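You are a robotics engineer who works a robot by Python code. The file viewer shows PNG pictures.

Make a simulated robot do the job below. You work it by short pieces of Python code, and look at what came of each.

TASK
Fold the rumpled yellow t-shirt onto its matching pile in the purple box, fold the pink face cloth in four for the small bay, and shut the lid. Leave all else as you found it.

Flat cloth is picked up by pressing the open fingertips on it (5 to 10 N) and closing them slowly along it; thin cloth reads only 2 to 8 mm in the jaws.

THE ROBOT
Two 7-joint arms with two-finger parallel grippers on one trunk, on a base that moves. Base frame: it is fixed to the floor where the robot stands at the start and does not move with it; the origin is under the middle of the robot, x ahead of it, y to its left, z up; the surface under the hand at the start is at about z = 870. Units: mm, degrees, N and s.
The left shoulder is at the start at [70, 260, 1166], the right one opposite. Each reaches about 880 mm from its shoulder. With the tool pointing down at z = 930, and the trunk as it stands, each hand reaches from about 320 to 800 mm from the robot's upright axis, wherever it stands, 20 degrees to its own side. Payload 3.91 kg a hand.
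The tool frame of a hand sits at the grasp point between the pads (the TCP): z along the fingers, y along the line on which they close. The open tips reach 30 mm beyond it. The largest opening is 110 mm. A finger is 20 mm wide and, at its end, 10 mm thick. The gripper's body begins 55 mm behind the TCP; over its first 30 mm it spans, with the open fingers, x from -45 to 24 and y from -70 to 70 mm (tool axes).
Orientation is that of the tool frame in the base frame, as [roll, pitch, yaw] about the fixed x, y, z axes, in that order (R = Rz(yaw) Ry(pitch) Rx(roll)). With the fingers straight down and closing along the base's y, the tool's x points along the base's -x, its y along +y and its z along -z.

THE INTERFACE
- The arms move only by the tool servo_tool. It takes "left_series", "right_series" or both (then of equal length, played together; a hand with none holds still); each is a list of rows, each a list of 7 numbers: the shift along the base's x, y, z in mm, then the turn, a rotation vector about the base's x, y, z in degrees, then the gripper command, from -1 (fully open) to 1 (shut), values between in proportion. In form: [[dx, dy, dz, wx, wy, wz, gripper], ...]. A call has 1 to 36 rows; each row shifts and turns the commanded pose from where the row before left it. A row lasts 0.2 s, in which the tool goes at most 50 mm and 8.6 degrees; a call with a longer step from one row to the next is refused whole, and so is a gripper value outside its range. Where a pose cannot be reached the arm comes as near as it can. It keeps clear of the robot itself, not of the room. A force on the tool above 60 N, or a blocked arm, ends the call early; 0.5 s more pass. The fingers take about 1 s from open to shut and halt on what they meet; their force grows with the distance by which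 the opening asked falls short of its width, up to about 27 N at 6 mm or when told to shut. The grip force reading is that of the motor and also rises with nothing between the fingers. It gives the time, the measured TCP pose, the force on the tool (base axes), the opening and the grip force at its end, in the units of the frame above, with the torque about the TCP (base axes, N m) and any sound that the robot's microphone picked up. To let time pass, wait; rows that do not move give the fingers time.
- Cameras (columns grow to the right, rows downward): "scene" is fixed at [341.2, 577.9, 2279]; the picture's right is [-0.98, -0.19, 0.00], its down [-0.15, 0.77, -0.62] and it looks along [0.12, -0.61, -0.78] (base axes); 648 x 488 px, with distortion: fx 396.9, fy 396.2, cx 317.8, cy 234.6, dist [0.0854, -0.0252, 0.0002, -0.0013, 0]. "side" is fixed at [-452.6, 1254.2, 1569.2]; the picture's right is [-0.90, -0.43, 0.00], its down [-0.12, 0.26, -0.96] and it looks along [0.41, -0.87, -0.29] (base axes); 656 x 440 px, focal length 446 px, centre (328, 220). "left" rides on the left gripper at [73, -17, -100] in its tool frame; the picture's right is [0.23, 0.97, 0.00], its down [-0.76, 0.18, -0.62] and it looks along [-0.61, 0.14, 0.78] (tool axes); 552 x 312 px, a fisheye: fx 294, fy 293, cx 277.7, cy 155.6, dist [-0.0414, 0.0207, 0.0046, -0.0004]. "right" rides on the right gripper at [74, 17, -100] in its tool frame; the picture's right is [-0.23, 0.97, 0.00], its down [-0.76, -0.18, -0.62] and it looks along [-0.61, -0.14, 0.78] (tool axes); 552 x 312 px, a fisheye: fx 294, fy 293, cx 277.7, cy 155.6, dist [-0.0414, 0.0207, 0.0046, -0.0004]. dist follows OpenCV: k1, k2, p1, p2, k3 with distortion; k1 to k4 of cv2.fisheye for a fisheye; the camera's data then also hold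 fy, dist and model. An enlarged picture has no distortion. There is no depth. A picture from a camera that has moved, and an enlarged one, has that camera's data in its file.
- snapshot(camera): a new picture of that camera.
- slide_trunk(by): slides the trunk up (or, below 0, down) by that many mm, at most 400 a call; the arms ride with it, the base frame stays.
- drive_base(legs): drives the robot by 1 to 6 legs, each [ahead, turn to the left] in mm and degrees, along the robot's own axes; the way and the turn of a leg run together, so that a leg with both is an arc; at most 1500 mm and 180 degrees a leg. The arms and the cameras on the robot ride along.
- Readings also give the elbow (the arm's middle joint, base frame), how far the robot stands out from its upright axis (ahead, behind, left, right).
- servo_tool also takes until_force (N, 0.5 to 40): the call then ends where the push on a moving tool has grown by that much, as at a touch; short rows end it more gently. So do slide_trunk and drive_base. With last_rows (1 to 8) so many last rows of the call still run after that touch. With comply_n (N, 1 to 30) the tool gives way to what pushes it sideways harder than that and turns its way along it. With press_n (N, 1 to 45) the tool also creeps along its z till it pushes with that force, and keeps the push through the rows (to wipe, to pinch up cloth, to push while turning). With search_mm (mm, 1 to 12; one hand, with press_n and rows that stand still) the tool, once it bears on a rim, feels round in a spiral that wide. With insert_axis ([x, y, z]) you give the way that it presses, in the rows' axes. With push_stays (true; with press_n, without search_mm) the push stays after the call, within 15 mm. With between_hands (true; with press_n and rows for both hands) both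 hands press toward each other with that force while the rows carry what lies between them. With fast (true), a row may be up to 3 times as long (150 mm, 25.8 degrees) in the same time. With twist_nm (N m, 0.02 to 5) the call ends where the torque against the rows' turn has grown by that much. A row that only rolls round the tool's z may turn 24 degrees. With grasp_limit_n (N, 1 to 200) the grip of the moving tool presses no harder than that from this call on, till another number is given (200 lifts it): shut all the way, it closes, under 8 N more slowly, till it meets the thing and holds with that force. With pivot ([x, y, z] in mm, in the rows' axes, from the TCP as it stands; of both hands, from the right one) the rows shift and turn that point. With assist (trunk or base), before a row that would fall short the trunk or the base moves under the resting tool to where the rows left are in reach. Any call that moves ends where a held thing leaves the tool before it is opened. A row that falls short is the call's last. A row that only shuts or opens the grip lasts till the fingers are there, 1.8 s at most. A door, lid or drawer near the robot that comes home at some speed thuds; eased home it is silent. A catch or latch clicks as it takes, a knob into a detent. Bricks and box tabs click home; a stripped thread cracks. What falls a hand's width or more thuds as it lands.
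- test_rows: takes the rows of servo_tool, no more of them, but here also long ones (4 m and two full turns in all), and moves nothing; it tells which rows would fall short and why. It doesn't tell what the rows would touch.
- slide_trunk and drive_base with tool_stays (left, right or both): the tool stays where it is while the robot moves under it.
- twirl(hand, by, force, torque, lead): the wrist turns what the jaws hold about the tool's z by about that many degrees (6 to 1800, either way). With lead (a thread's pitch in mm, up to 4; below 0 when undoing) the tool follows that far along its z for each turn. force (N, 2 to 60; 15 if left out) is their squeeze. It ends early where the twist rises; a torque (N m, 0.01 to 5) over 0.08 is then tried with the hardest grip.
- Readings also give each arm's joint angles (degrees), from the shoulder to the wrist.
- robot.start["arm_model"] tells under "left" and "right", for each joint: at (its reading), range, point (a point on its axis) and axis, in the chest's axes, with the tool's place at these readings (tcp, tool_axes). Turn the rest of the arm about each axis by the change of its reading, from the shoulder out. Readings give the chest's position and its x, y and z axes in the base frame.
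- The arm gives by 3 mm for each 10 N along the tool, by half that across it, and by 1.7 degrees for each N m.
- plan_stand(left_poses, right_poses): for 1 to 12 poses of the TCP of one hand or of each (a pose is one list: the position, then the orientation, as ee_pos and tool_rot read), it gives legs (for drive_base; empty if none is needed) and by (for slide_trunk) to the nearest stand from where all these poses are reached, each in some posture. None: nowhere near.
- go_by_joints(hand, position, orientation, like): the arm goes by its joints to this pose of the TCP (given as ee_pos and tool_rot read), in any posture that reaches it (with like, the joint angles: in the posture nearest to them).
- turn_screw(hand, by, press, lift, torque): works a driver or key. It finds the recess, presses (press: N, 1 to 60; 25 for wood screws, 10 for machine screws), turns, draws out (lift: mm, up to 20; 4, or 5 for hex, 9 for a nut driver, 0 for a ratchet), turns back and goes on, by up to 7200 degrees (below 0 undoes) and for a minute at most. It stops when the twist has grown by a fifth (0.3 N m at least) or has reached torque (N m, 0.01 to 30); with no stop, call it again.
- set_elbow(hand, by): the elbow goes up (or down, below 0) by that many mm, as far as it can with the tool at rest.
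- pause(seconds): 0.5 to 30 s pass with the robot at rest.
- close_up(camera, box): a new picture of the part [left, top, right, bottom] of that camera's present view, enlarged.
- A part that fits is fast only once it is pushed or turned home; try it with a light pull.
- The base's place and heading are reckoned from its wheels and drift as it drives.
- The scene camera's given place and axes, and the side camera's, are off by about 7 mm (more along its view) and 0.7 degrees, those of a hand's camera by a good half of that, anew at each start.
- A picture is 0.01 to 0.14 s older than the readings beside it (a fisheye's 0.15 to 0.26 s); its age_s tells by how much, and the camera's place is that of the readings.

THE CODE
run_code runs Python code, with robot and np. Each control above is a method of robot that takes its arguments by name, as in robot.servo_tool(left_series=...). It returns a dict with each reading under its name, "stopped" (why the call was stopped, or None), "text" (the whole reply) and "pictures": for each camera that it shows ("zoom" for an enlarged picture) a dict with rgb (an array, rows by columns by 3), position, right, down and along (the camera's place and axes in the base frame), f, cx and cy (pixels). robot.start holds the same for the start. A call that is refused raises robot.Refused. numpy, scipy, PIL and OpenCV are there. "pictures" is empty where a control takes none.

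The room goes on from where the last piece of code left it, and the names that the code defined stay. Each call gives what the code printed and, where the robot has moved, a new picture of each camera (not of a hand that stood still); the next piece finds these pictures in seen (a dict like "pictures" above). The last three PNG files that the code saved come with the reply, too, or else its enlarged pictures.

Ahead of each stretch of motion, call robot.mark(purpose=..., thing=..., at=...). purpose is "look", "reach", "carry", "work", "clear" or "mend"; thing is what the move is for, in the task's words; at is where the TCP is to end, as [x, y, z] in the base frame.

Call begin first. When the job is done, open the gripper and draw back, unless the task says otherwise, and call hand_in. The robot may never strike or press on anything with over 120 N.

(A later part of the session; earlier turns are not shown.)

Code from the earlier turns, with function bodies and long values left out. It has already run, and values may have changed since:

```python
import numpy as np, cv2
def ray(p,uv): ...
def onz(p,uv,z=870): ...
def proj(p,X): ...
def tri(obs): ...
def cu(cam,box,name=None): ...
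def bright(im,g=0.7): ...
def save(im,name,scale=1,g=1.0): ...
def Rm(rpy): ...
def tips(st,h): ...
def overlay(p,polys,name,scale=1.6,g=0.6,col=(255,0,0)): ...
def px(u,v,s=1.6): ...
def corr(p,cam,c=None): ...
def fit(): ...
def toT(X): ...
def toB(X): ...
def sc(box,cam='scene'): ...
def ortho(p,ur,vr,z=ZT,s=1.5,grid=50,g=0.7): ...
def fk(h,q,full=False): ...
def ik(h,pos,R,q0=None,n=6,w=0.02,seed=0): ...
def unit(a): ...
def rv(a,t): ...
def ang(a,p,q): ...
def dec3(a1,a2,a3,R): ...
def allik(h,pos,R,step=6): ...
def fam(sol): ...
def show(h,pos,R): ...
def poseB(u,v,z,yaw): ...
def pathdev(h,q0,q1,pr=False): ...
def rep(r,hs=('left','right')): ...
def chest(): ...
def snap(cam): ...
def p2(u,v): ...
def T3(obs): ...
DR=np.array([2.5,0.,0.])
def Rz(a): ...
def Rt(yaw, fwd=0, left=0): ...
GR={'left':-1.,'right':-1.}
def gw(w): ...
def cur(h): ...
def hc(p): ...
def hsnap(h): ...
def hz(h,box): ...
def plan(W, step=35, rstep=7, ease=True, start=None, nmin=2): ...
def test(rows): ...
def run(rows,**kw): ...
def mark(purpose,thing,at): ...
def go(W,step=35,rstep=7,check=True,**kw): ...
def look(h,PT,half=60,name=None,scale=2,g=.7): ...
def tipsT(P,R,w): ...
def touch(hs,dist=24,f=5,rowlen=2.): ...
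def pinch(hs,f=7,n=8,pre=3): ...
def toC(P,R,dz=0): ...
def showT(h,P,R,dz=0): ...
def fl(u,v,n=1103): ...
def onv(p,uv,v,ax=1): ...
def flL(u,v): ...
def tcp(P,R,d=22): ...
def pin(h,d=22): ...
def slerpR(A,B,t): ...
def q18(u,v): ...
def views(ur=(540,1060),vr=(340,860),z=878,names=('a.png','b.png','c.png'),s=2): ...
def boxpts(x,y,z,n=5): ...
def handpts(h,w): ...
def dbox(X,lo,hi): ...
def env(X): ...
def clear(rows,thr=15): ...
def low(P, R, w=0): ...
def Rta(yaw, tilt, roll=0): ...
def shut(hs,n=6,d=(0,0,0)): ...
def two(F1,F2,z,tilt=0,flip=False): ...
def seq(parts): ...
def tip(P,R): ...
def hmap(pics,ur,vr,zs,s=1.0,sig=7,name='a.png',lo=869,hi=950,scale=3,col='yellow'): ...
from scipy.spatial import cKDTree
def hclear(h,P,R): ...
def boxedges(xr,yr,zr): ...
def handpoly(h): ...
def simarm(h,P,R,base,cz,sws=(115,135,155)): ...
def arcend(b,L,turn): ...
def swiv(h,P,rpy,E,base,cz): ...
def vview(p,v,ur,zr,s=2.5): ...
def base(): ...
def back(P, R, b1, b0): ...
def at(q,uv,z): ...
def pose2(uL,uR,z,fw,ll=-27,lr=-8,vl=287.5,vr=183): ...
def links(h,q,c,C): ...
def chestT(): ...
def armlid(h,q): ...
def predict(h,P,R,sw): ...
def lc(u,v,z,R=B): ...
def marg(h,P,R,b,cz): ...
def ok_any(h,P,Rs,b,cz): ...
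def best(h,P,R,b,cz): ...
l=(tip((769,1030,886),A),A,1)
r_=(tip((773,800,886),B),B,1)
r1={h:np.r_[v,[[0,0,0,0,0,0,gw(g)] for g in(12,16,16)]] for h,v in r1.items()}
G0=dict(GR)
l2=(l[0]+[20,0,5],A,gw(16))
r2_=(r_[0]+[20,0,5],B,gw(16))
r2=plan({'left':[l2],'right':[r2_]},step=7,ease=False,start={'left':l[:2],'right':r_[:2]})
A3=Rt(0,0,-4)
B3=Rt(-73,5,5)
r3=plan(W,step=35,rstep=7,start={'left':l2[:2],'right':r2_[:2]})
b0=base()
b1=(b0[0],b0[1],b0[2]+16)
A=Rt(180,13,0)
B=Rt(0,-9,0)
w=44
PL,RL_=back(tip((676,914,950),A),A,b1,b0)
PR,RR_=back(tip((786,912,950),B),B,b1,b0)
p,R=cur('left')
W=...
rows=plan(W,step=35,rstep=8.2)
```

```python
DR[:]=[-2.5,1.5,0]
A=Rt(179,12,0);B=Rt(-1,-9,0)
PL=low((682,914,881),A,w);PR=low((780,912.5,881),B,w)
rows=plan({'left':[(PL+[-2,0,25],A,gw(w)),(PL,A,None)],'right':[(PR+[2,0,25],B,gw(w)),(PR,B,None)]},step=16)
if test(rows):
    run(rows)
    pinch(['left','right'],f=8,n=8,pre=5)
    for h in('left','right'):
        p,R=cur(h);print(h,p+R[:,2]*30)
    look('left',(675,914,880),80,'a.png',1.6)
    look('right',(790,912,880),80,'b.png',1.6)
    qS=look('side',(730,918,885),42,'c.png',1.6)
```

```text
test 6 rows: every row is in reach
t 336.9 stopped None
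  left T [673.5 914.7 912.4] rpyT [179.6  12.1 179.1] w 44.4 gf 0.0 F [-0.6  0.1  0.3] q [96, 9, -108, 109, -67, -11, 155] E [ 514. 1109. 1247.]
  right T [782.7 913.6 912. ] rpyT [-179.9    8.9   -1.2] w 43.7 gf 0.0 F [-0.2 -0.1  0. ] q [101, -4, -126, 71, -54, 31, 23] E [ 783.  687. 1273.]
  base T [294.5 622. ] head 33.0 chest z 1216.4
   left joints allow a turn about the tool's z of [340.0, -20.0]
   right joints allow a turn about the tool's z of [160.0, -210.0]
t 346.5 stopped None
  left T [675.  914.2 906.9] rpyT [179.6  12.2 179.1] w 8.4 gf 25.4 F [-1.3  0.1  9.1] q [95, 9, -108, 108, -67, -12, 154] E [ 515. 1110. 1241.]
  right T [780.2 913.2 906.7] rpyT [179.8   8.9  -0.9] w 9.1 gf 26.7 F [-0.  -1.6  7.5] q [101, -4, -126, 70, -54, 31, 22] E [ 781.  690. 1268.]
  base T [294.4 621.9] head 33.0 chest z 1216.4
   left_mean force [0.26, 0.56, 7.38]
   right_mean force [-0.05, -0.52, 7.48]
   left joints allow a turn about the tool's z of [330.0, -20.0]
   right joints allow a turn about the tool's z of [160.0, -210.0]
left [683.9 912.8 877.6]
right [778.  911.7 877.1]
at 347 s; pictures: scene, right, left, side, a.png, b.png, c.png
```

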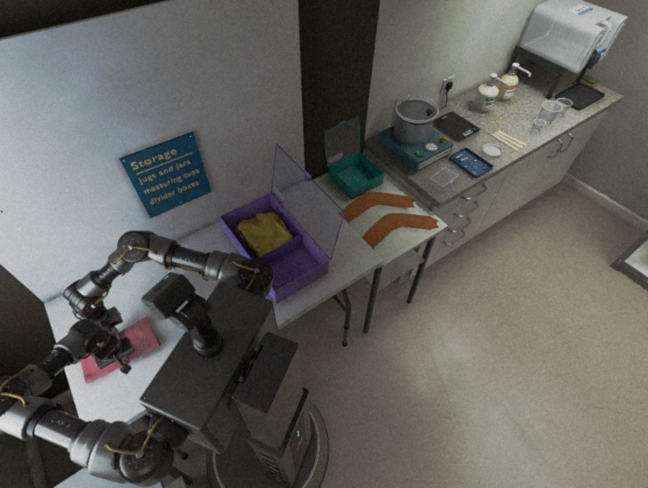

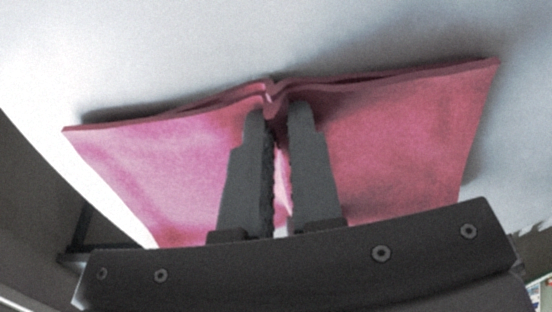

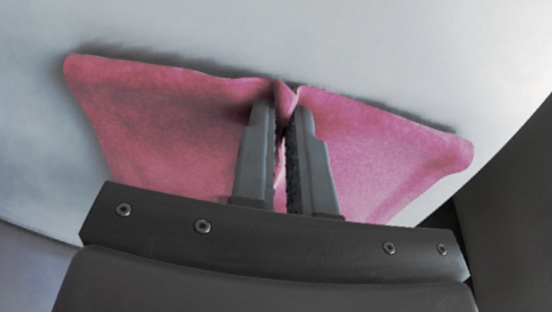

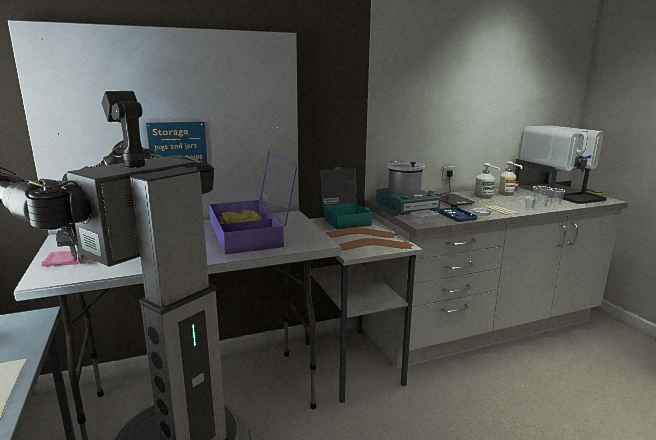

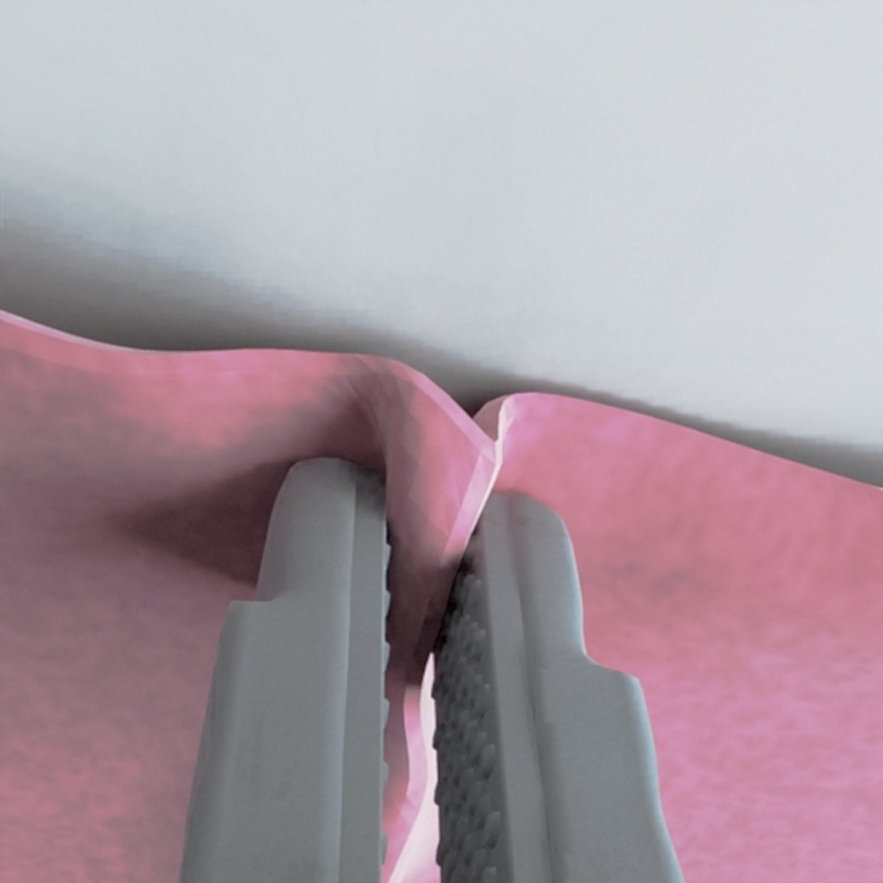

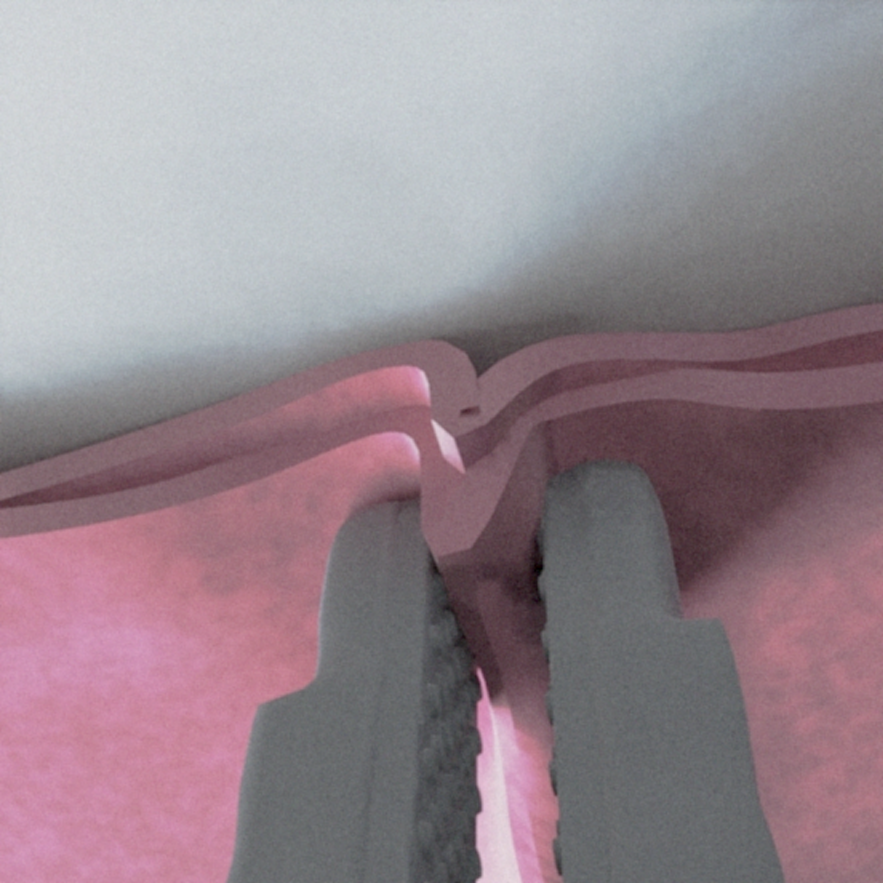

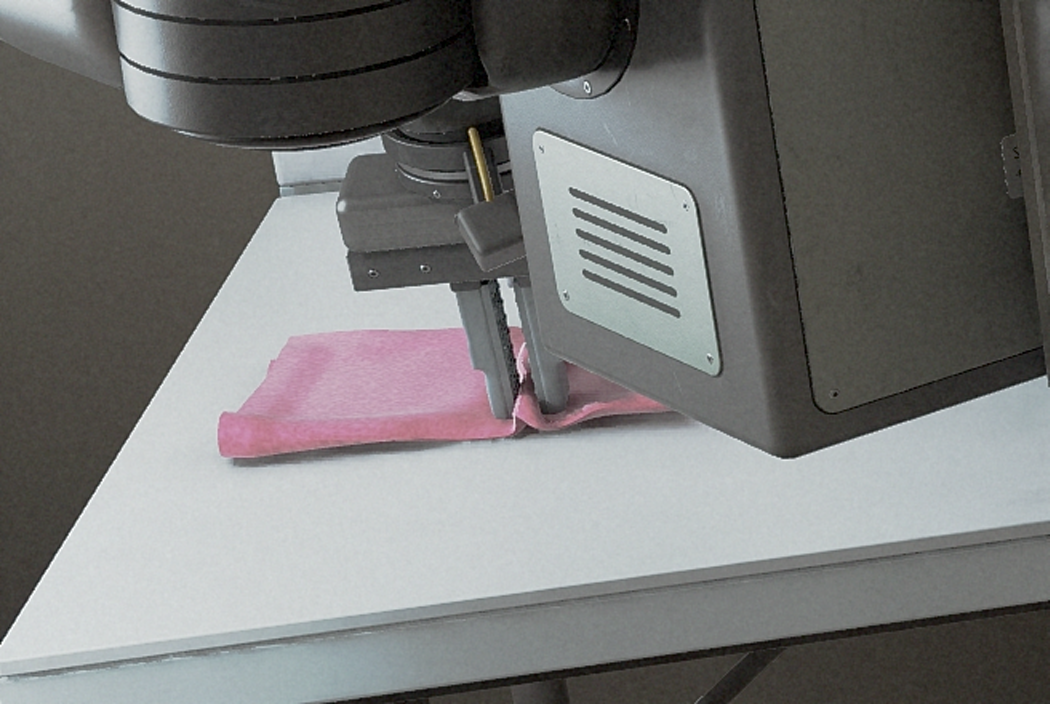

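```python
def pl(z,fl,fr,du=0):
    A=Rt(178,fl,0);B=Rt(-1,fr,0);return (tip((683+du,913,z),A),A,1),(tip((779+du,912,z),B),B,1)
P=[pl(900,12,-9),pl(960,15,-6,6),pl(1030,18,-3,20)]
rows=plan({'left':[p[0] for p in P],'right':[p[1] for p in P]},step=14,rstep=4)
mark('carry','pink face cloth',(625,318,950))
if test(rows):
    r=run(rows)
    look('left',(700,914,980),130,'a.png',1.6)
    look('right',(790,912,980),130,'b.png',1.6)
    qS=look('side',(730,918,960),42,'c.png',1.6)
```

```text
test 13 rows: every row is in reach
t 349.5 stopped None
  left T [ 692.2  915.7 1054.4] rpyT [179.6  17.7 178. ] w 7.9 gf 24.5 F [ 2.  -0.2 -0.7] q [113, 11, -102, 113, -68, 2, 158] E [ 483. 1107. 1358.]
  right T [ 798.4  914.1 1055.2] rpyT [180.    3.3  -1.1] w 8.4 gf 25.5 F [-2.5  0.3 -0.8] q [117, -4, -122, 72, -64, 39, 21] E [ 758.  672. 1370.]
  base T [294.5 622. ] head 33.0 chest z 1215.7
   left joints allow a turn about the tool's z of [340.0, -10.0]
   right joints allow a turn about the tool's z of [160.0, -210.0]
at 351 s; pictures: scene, right, left, side, a.png, b.png, c.png
```

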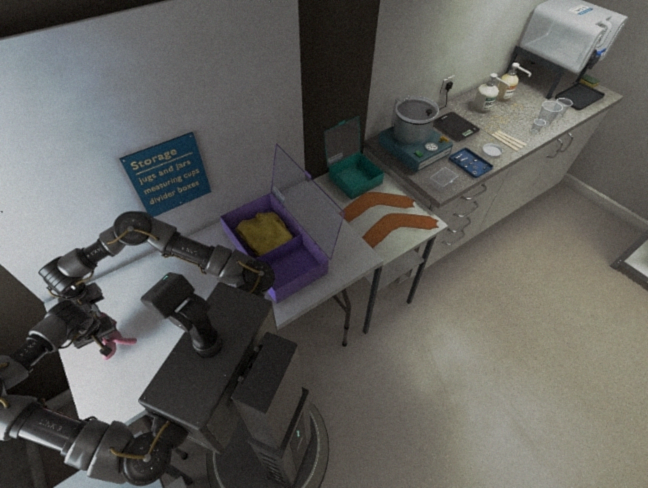

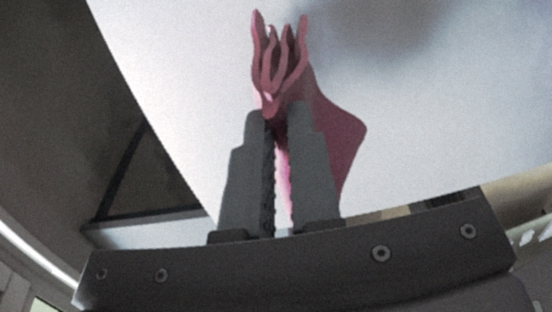

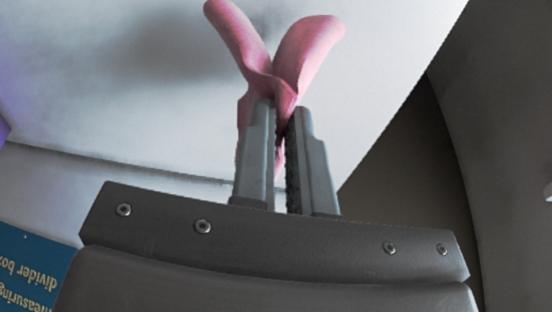

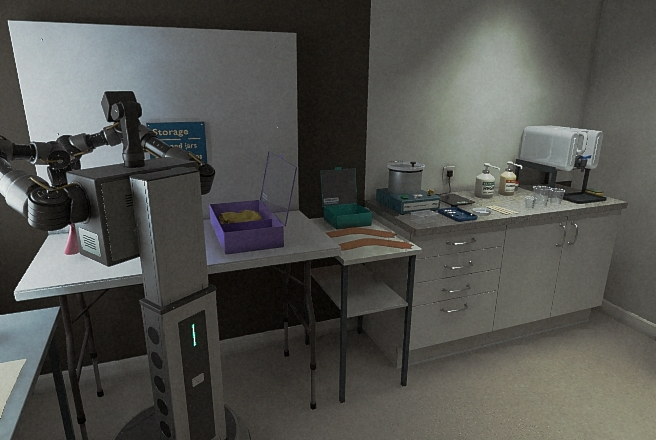

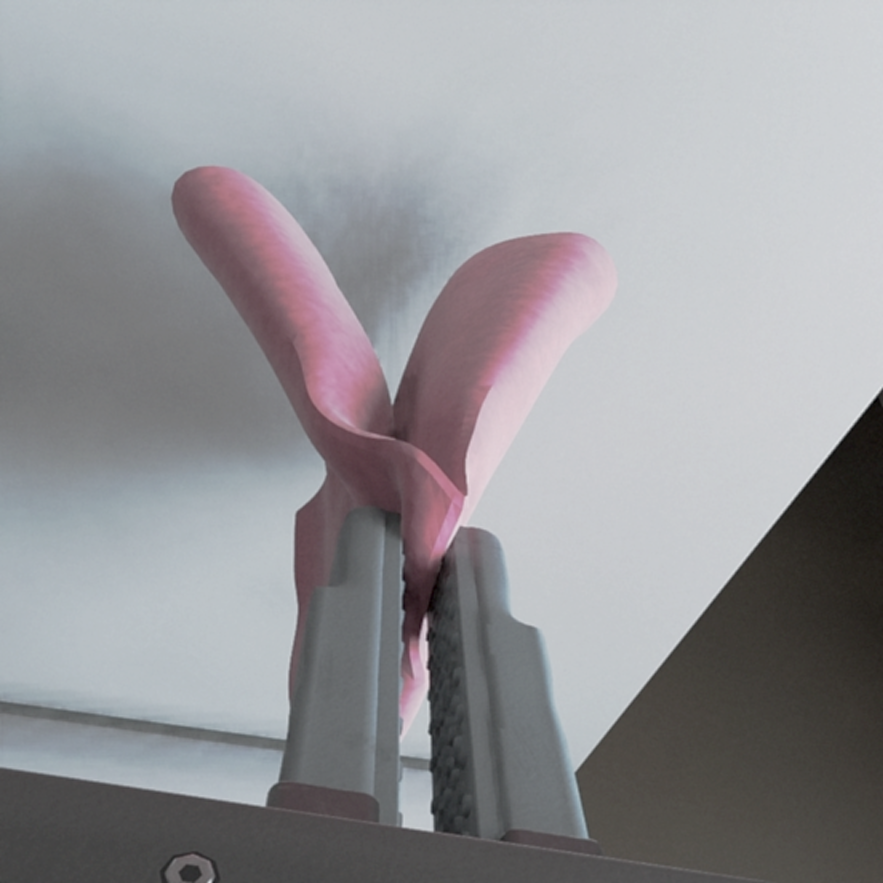

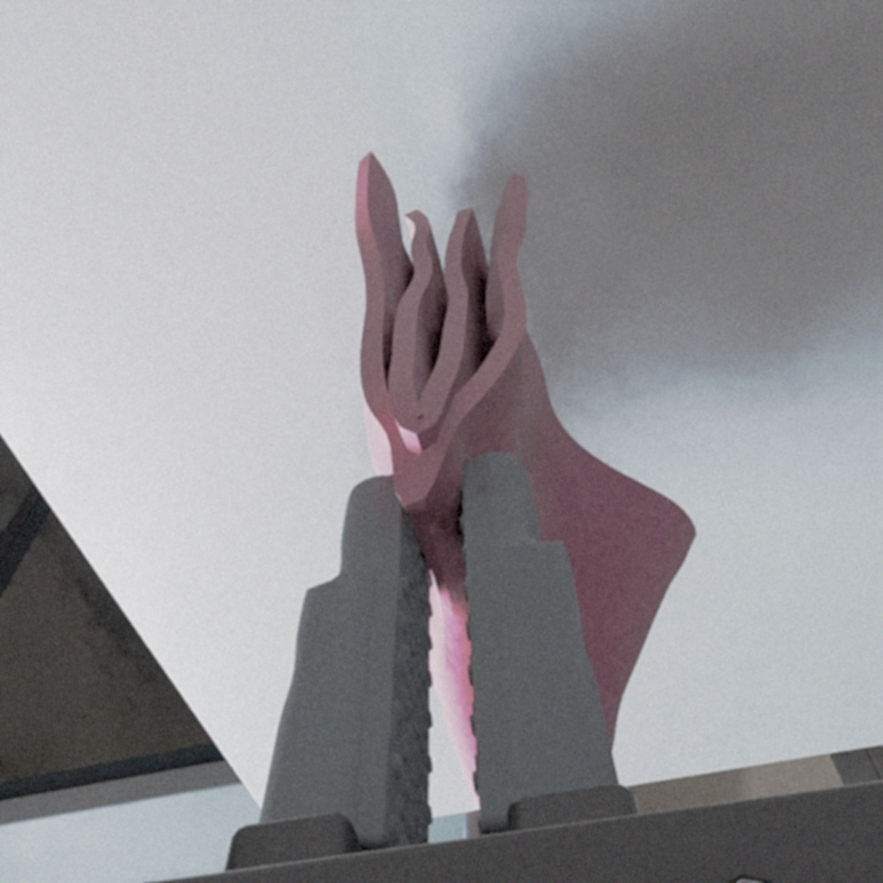

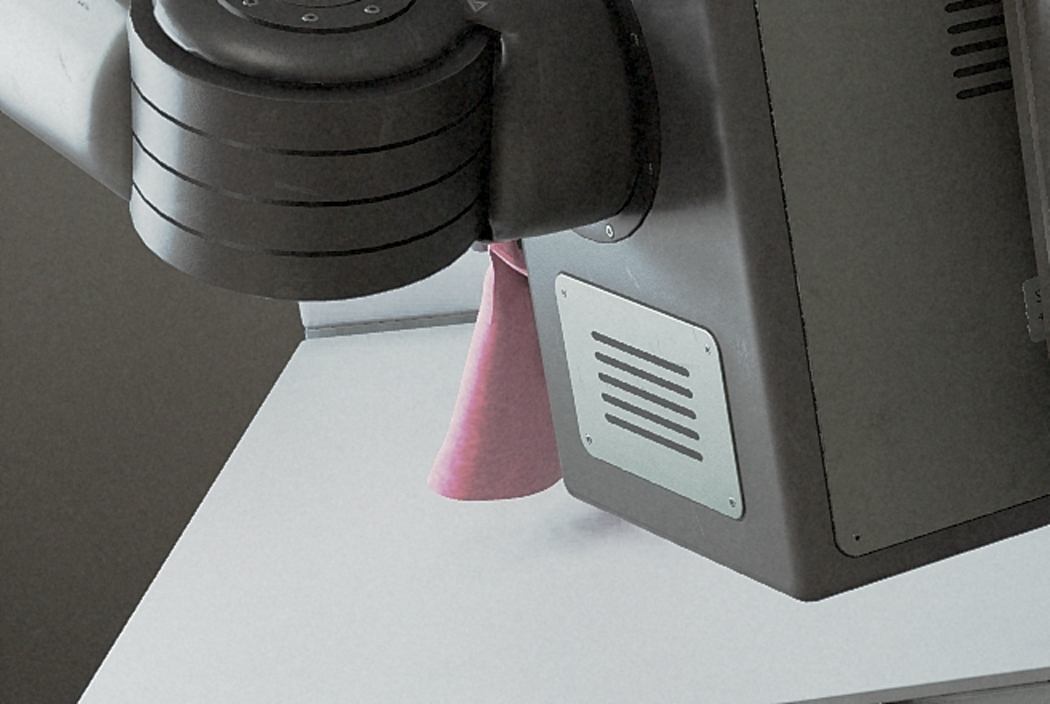

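```python
qL=look('left',(700,914,980),130);qR=look('right',(790,912,980),130);qD=look('side',(730,918,960),42)
print('-v corner',T3([(qL,px(195,178)),(qR,px(690,522))]))
print('+v corner',T3([(qL,px(610,262)),(qD,px(432,488))]),at(qL,px(610,262),900),at(qL,px(520,238),900))
for uv in((370,153),(415,213),(466,211),(517,176)): print(at(qR,px(*uv),903))
for h in('left','right'):
    p,R=cur(h);print(h,p+R[:,2]*30)
b0=base();print(b0)
for hd in(-36,-42):
  for cz in(1300,):
    b=(b0[0],b0[1],hd);print(hd,cz)
    for u,z,fw in((665,1125,16),(742,1010,18),(612,925,12)):
        print('  L',u,z,best('left',(u,305,z),Rt(88,fw,-19),b,cz),'  R',best('right',(u,210,z),Rt(-91,fw,2),b,cz))
for vl in(300,305):
  for u,fw,z in((612,12,925),(612,6,925),(612,0,920),(622,12,925)):
    A=Rt(88,fw,-19);B=Rt(-91,fw,2)
    a=hclear('left',tip((u,vl,z),A),A);b=hclear('right',tip((u,vl-95,z),B),B)
    print(vl,u,fw,z,round(a[0]),a[1],round(b[0]),b[1],round(cKDTree(a[2]).query(b[2])[0].min()))
```

```text
-v corner (array([702. , 848. , 922.4]), [2.9, 2.9])
+v corner (array([709.2, 962.9, 905.1]), [1.1, 1.1]) [711.8 963.2 900. ] [710.7 936.2 900. ]
[832.5 920.1 903. ]
[814.9 912.2 903. ]
[811.8 898.1 903. ]
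[817.2 882.5 903. ]
left [ 703.8  914.1 1025.8]
right [ 799.2  912.7 1025.2]
(np.float64(296.95434500545804), np.float64(620.4510340110439), 33.0)
-36 1300
  L 665 1125 d427 mg15 sw140(122-170) [122, -8, -107, 111, -65, -1, 153]   R d438 mg29 sw136(106-172) [122, 16, -118, 107, -53, 12, 58]
  L 742 1010 d457 mg19 sw138(114-174) [106, -4, -118, 103, -61, -16, 140]   R d508 mg30 sw134(104-164) [103, 8, -117, 87, -51, 4, 46]
  L 612 925 d452 mg10 sw118(106-142) [88, -11, -109, 104, -74, -29, 148]   R d433 mg27 sw132(102-162) [96, 19, -120, 109, -52, -11, 52]
-42 1300
  L 665 1125 d401 mg13 sw140(122-176) [123, -2, -109, 117, -66, -2, 159]   R d466 mg31 sw137(107-173) [120, 9, -115, 100, -53, 15, 53]
  L 742 1010 d430 mg22 sw144(114-174) [110, -1, -124, 110, -58, -17, 148]   R d536 mg25 sw130(106-172) [100, 2, -110, 77, -56, 5, 37]
  L 612 925 d429 mg12 sw130(112-154) [94, -10, -117, 110, -67, -27, 160]   R d459 mg29 sw131(101-161) [95, 11, -118, 102, -52, -7, 47]
300 612 12 925 5 near 6 near 11
300 612 6 925 9 near 7 lid 12
300 612 0 920 14 near 6 lid 11
300 622 12 925 14 near 6 lid 11
305 612 12 925 5 near 6 near 11
305 612 6 925 9 near 10 near 12
305 612 0 920 14 near 11 lid 11
305 622 12 925 14 near 11 lid 11
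at 351 s; pictures: 536_zoom.png, 538_zoom.png, 540_zoom.png
```

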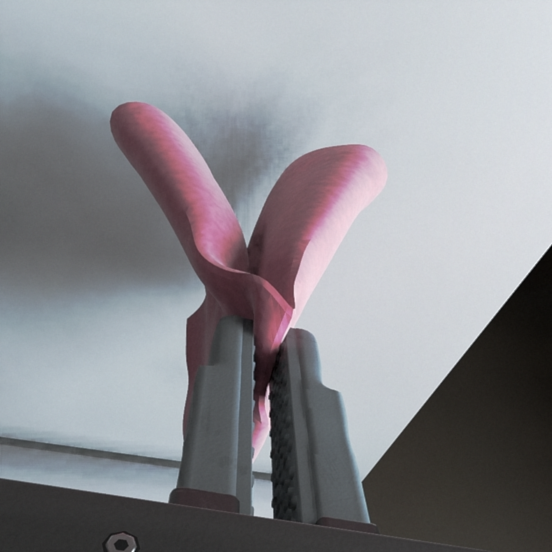

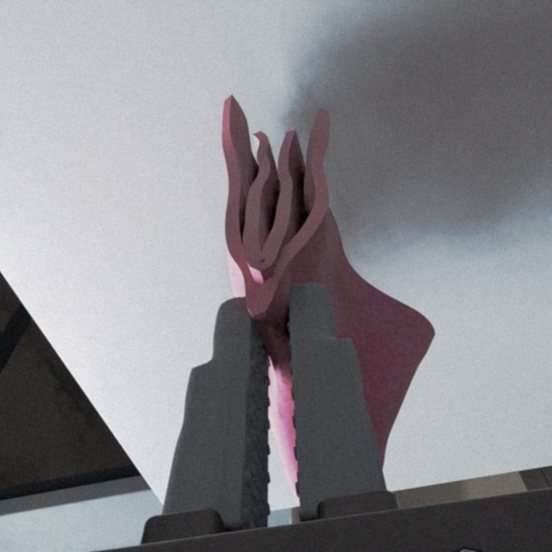

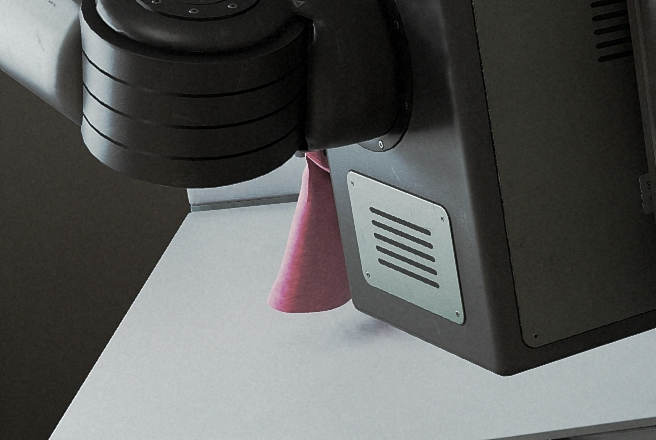

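```python
def pp(u,z,fw,vl=304,sep=94,ll=-19,lr=3):
    A=Rt(88,fw,ll);B=Rt(-91,fw,lr);return (tip((u,vl,z),A),A,1),(tip((u,vl-sep,z),B),B,1)
for hd in(-30,-35):
  for cz in(1300,):
    b=(b0[0],b0[1],hd);print(hd,cz)
    for u,z,fw in((665,1120,-8),(578,1000,-18),(700,922,-13)):
        print('  L',u,z,best('left',(u,304,z),Rt(88,fw,-19),b,cz),'  R',best('right',(u,210,z),Rt(-91,fw,3),b,cz))
for vl in(300,304):
  for u,fw,z in((578,-18,990),(700,-13,922),(700,-13,930),(700,-8,918),(700,-20,935)):
    l,r_=pp(u,z,fw,vl,lr=2)
    a=hclear('left',*l[:2]);b=hclear('right',*r_[:2])
    print(vl,u,fw,z,round(a[0]),a[1],round(b[0]),b[1],round(cKDTree(a[2]).query(b[2])[0].min()))
```

```text
-30 1300
  L 665 1120 d483 mg22 sw121(103-175) [109, -1, -96, 95, -61, 13, 130]   R d497 mg18 sw148(130-166) [123, 10, -129, 90, -61, 40, 48]
  L 578 1000 d475 mg19 sw102(102-156) [86, -3, -90, 97, -65, -3, 127]   R d458 mg17 sw139(127-163) [107, 17, -125, 102, -67, 27, 51]
  L 700 922 d538 mg23 sw107(101-167) [81, 1, -95, 77, -61, 0, 103]   R d571 mg16 sw152(128-164) [95, 0, -131, 63, -64, 32, 35]
-35 1300
  L 665 1120 d461 mg27 sw126(102-174) [113, 4, -102, 101, -55, 12, 137]   R d520 mg20 sw150(132-174) [120, 3, -127, 83, -64, 42, 42]
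  L 578 1000 d454 mg24 sw108(102-162) [89, 1, -95, 103, -59, -3, 134]   R d481 mg19 sw145(127-163) [108, 8, -128, 95, -63, 31, 48]
  L 700 922 d516 mg29 sw113(101-167) [84, 6, -101, 85, -55, 0, 110]   R d593 mg15 sw156(138-174) [93, -7, -131, 52, -69, 35, 26]
300 578 -18 990 22 near 23 lid 10
300 700 -13 922 14 div 7 lid 10
300 700 -13 930 16 div 9 lid 10
300 700 -8 918 16 left 6 lid 10
300 700 -20 935 13 div 9 lid 9
304 578 -18 990 22 near 25 near 10
304 700 -13 922 11 left 11 lid 10
304 700 -13 930 16 div 13 lid 10
304 700 -8 918 14 left 10 lid 10
304 700 -20 935 13 div 13 lid 9
at 351 s; pictures: none, as the robot has not moved
```

```python
def pp(u,z,fw,vl=304,sep=94,ll=-20,lr=1):
    A=Rt(88,fw,ll);B=Rt(-91,fw,lr);return (tip((u,vl,z),A),A,1),(tip((u,vl-sep,z),B),B,1)
b1=(b0[0],b0[1],b0[2]-64)
l,r_=pp(665,1040,-6,vl=312)
W={'left':[(*back(l[0],l[1],b1,b0),1)],'right':[(*back(r_[0],r_[1],b1,b0),1)]}
rows=plan(W,step=20,rstep=4)
if test(rows):
    r=run(rows)
    rep(robot.slide_trunk(by=85),())
    r=rep(robot.drive_base(legs=[[0,-64]]))
    qL=look('left',(660,260,950),150,'a.png',1.6)
    qR=look('right',(660,240,950),150,'b.png',1.6,.6)
    qS=look('side',(680,240,1040),45,'c.png',1.6)
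```

```text
test 9 rows: every row is in reach
t 353.5 stopped None
  left T [ 725.   823.9 1068.3] rpyT [-174.7   20.4  152.8] w 7.4 gf 23.3 F [ 0.1 -0.3 -0.3] q [110, 5, -97, 104, -60, 9, 133] E [ 513. 1076. 1345.]
  right T [ 820.2  778.6 1070.3] rpyT [174.1   0.8 -26.9] w 8.4 gf 25.1 F [-1.1  0.9 -0.6] q [121, 15, -119, 96, -71, 32, 47] E [ 811.  561. 1394.]
  base T [294.5 622. ] head 33.0 chest z 1216.5
   left joints allow a turn about the tool's z of [320.0, -40.0]
   right joints allow a turn about the tool's z of [120.0, -230.0]
t 355.5 stopped None
  base T [294.5 622. ] head 33.0 chest z 1301.6
t 359.1 stopped None
  left T [ 668.4  329.8 1152.7] rpyT [-174.7   20.4   89.1] w 7.2 gf 22.5 F [-0.4 -0.1 -0.9] q [111, 5, -98, 104, -60, 9, 133] E [ 798.  632. 1432.]
  right T [ 669.   224.3 1155. ] rpyT [173.8   0.6 -90.8] w 7.4 gf 22.2 F [ 0.2  0.8 -0.7] q [121, 14, -119, 96, -71, 33, 47] E [ 471.  138. 1480.]
  base T [298.3 622.9] head -30.4 chest z 1301.6
at 359 s; pictures: scene, right, left, side, a.png, b.png, c.png
```

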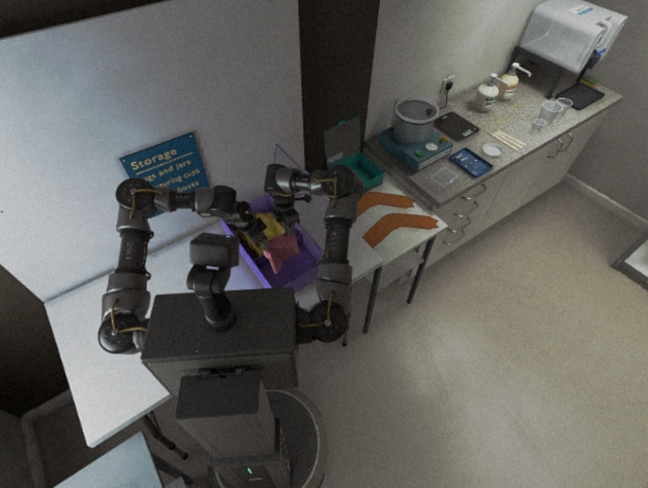

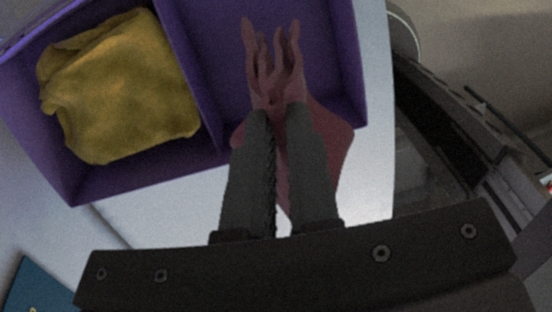

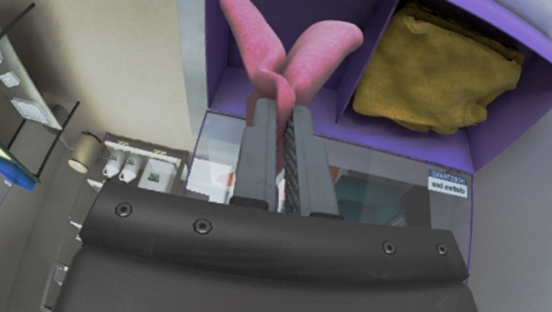

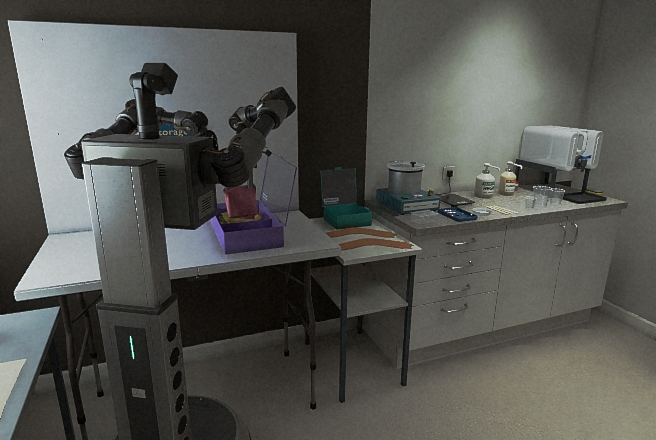

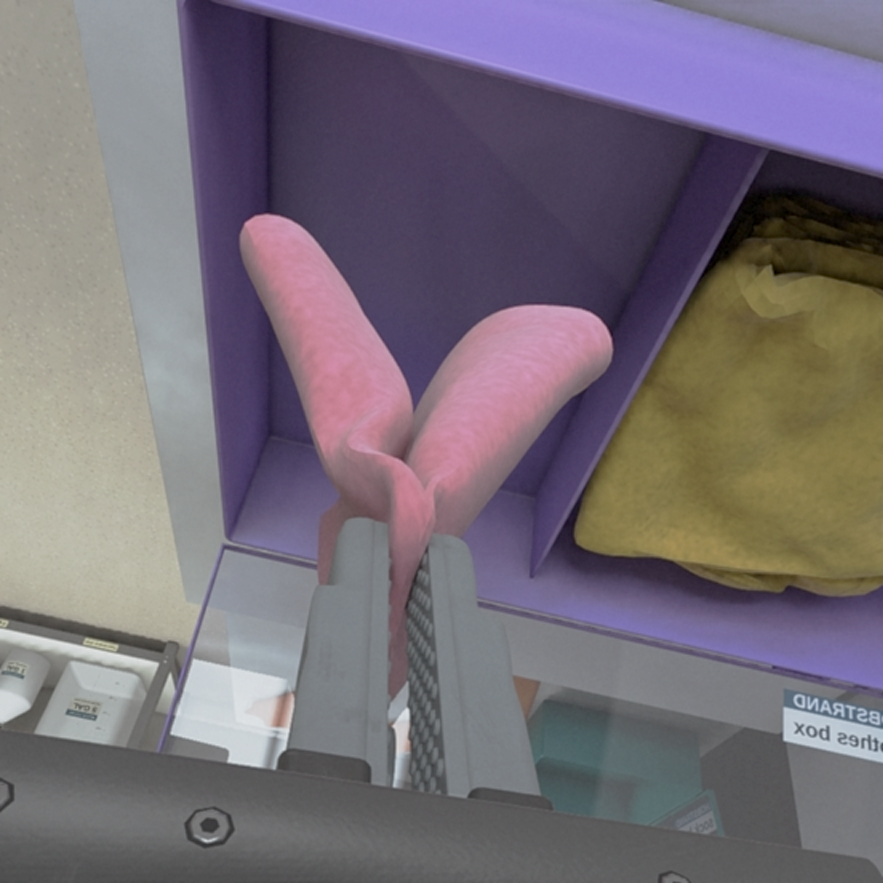

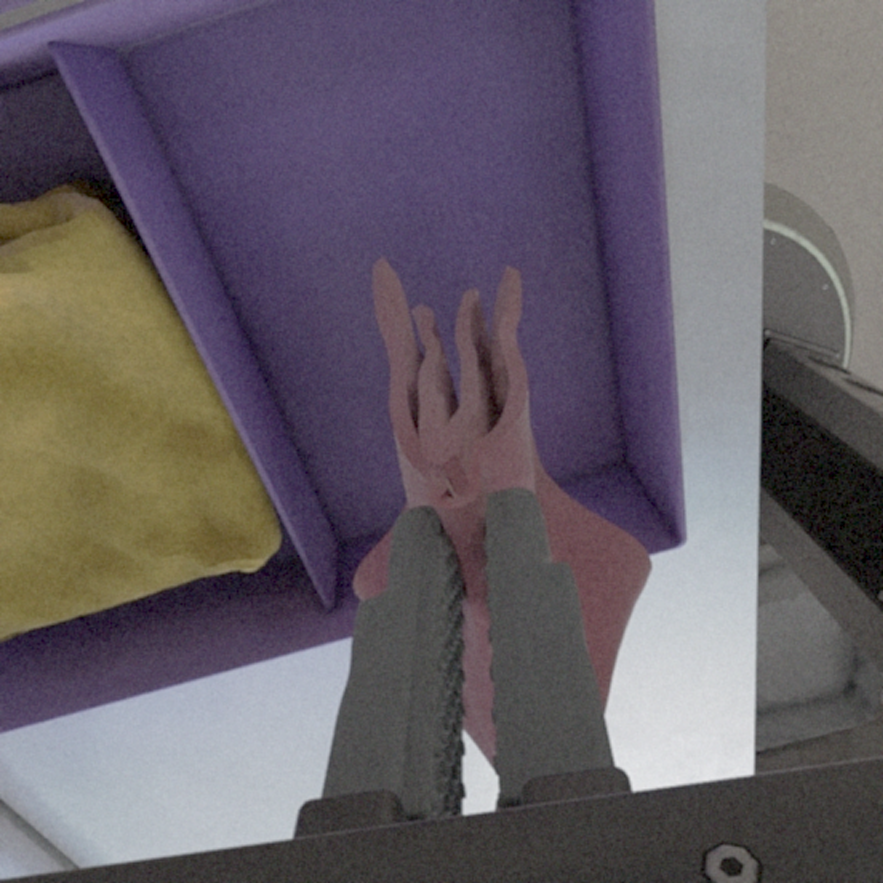

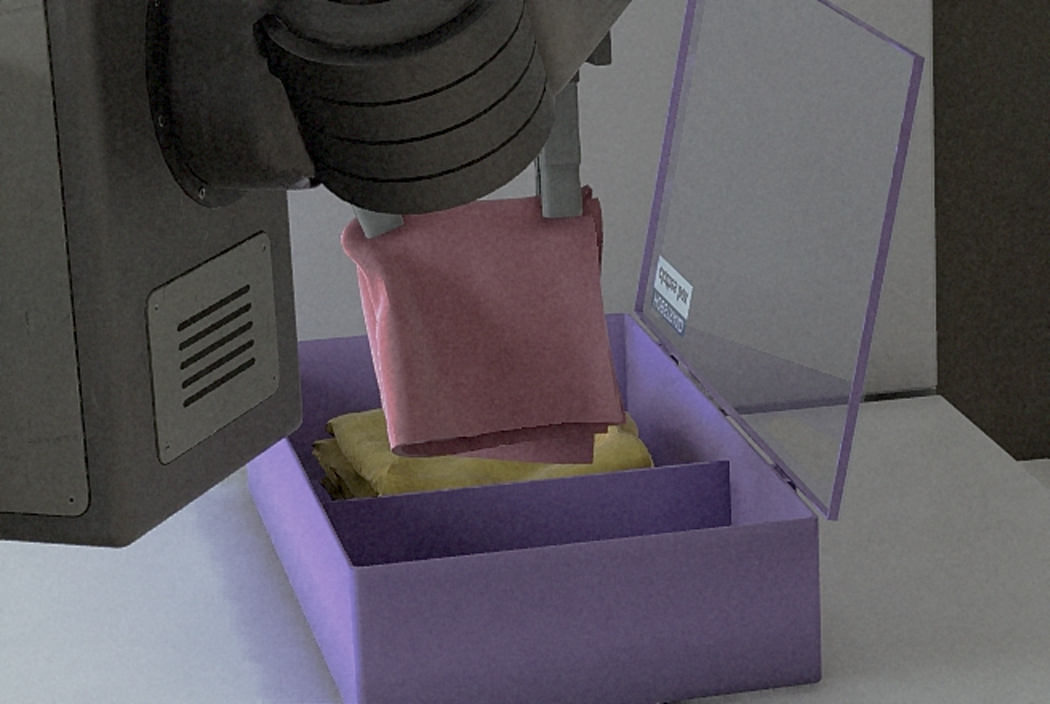

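```python
print('L nearR',at(qL,px(227,541),968),'divR',at(qL,px(531,576),950))
print('R nearL',at(qR,px(686,542),968),'divL',at(qR,px(331,611),950),'divR',at(qR,px(49,42),950))
print('trail',T3([(qL,px(255,222)),(qR,px(645,568))]),'lead',T3([(qL,px(603,340)),(qR,px(358,585))]))
for uv in((382,259),(422,308),(473,290),(511,268)): print(at(qR,px(*uv),1000))
print(T3([(qR,px(511,268)),(qS,px(623,423))]),T3([(qR,px(473,290)),(qS,px(593,462))]))
for h in('left','right'):
    p,R=cur(h);print(h,p+R[:,2]*30)
```

```text
L nearR [572.1 101.8 968. ] divR [756.5 115.  950. ]
R nearL [567.2 356.6 968. ] divL [757.  354.4 950. ] divR [761.6 108.3 950. ]
trail (array([ 605.3,  322.5, 1024. ]), [1.6, 1.6]) lead (array([ 721.2,  304.9, 1007.5]), [2.1, 2.1])
[ 674.5  188.2 1000. ]
[ 665.9  206.3 1000. ]
[ 647.3  205.3 1000. ]
[ 633.1  201.9 1000. ]
(array([ 634.3,  198.6, 1011.2]), [0.8, 0.8]) (array([647. , 210.8, 985.7]), [2.1, 2.1])
left [ 667.9  318.  1124.7]
right [ 668.3  223.2 1125.2]
at 359 s; pictures: none, as the robot has not moved
```

```python
DR[:]=[2,0.5,0]
P=[pp(663,1078,-8),pp(657,1045,-12),pp(612,1030,-19),pp(574,1016,-24),pp(574,997,-24),pp(608,989,-22),pp(652,973,-19),pp(686,948,-16),pp(699,930,-14)]
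rows=plan({'left':[p[0] for p in P],'right':[p[1] for p in P]},step=17,rstep=4);clear(rows,25)
if test(rows):
    r=run(rows)
    qL=look('left',(660,290,900),150,'a.png',1.6,.6)
    qR=look('right',(660,210,900),150,'b.png',1.6,.5)
    qS=look('scene',(660,240,920),30,'c.png',1.6,.6)
```

```text
clearance left {('fing', 'near'): (23.8, 12), ('body', 'left'): (16.1, 21), ('fing', 'left'): (22.8, 21)}
 clearance right {('cam', 'lid'): (15.1, 21)}
test 21 rows: every row is in reach
t 364.1 stopped None
  left T [707.5 314.4 957.8] rpyT [-166.2   20.3   90.8] w 6.7 gf 21.7 F [-0.3  0.9  0. ] q [89, 5, -110, 86, -46, 5, 112] E [ 818.  622. 1282.]
  right T [708.  209.9 959.4] rpyT [165.8   0.7 -91. ] w 7.0 gf 21.8 F [-0.4  0.1 -0.2] q [97, 3, -129, 68, -67, 30, 34] E [ 555.  177. 1327.]
  base T [298.3 622.9] head -30.4 chest z 1300.6
   left joints allow a turn about the tool's z of [300.0, -70.0]
   right joints allow a turn about the tool's z of [140.0, -220.0]
at 364 s; pictures: scene, right, left, side, a.png, b.png, c.png
```

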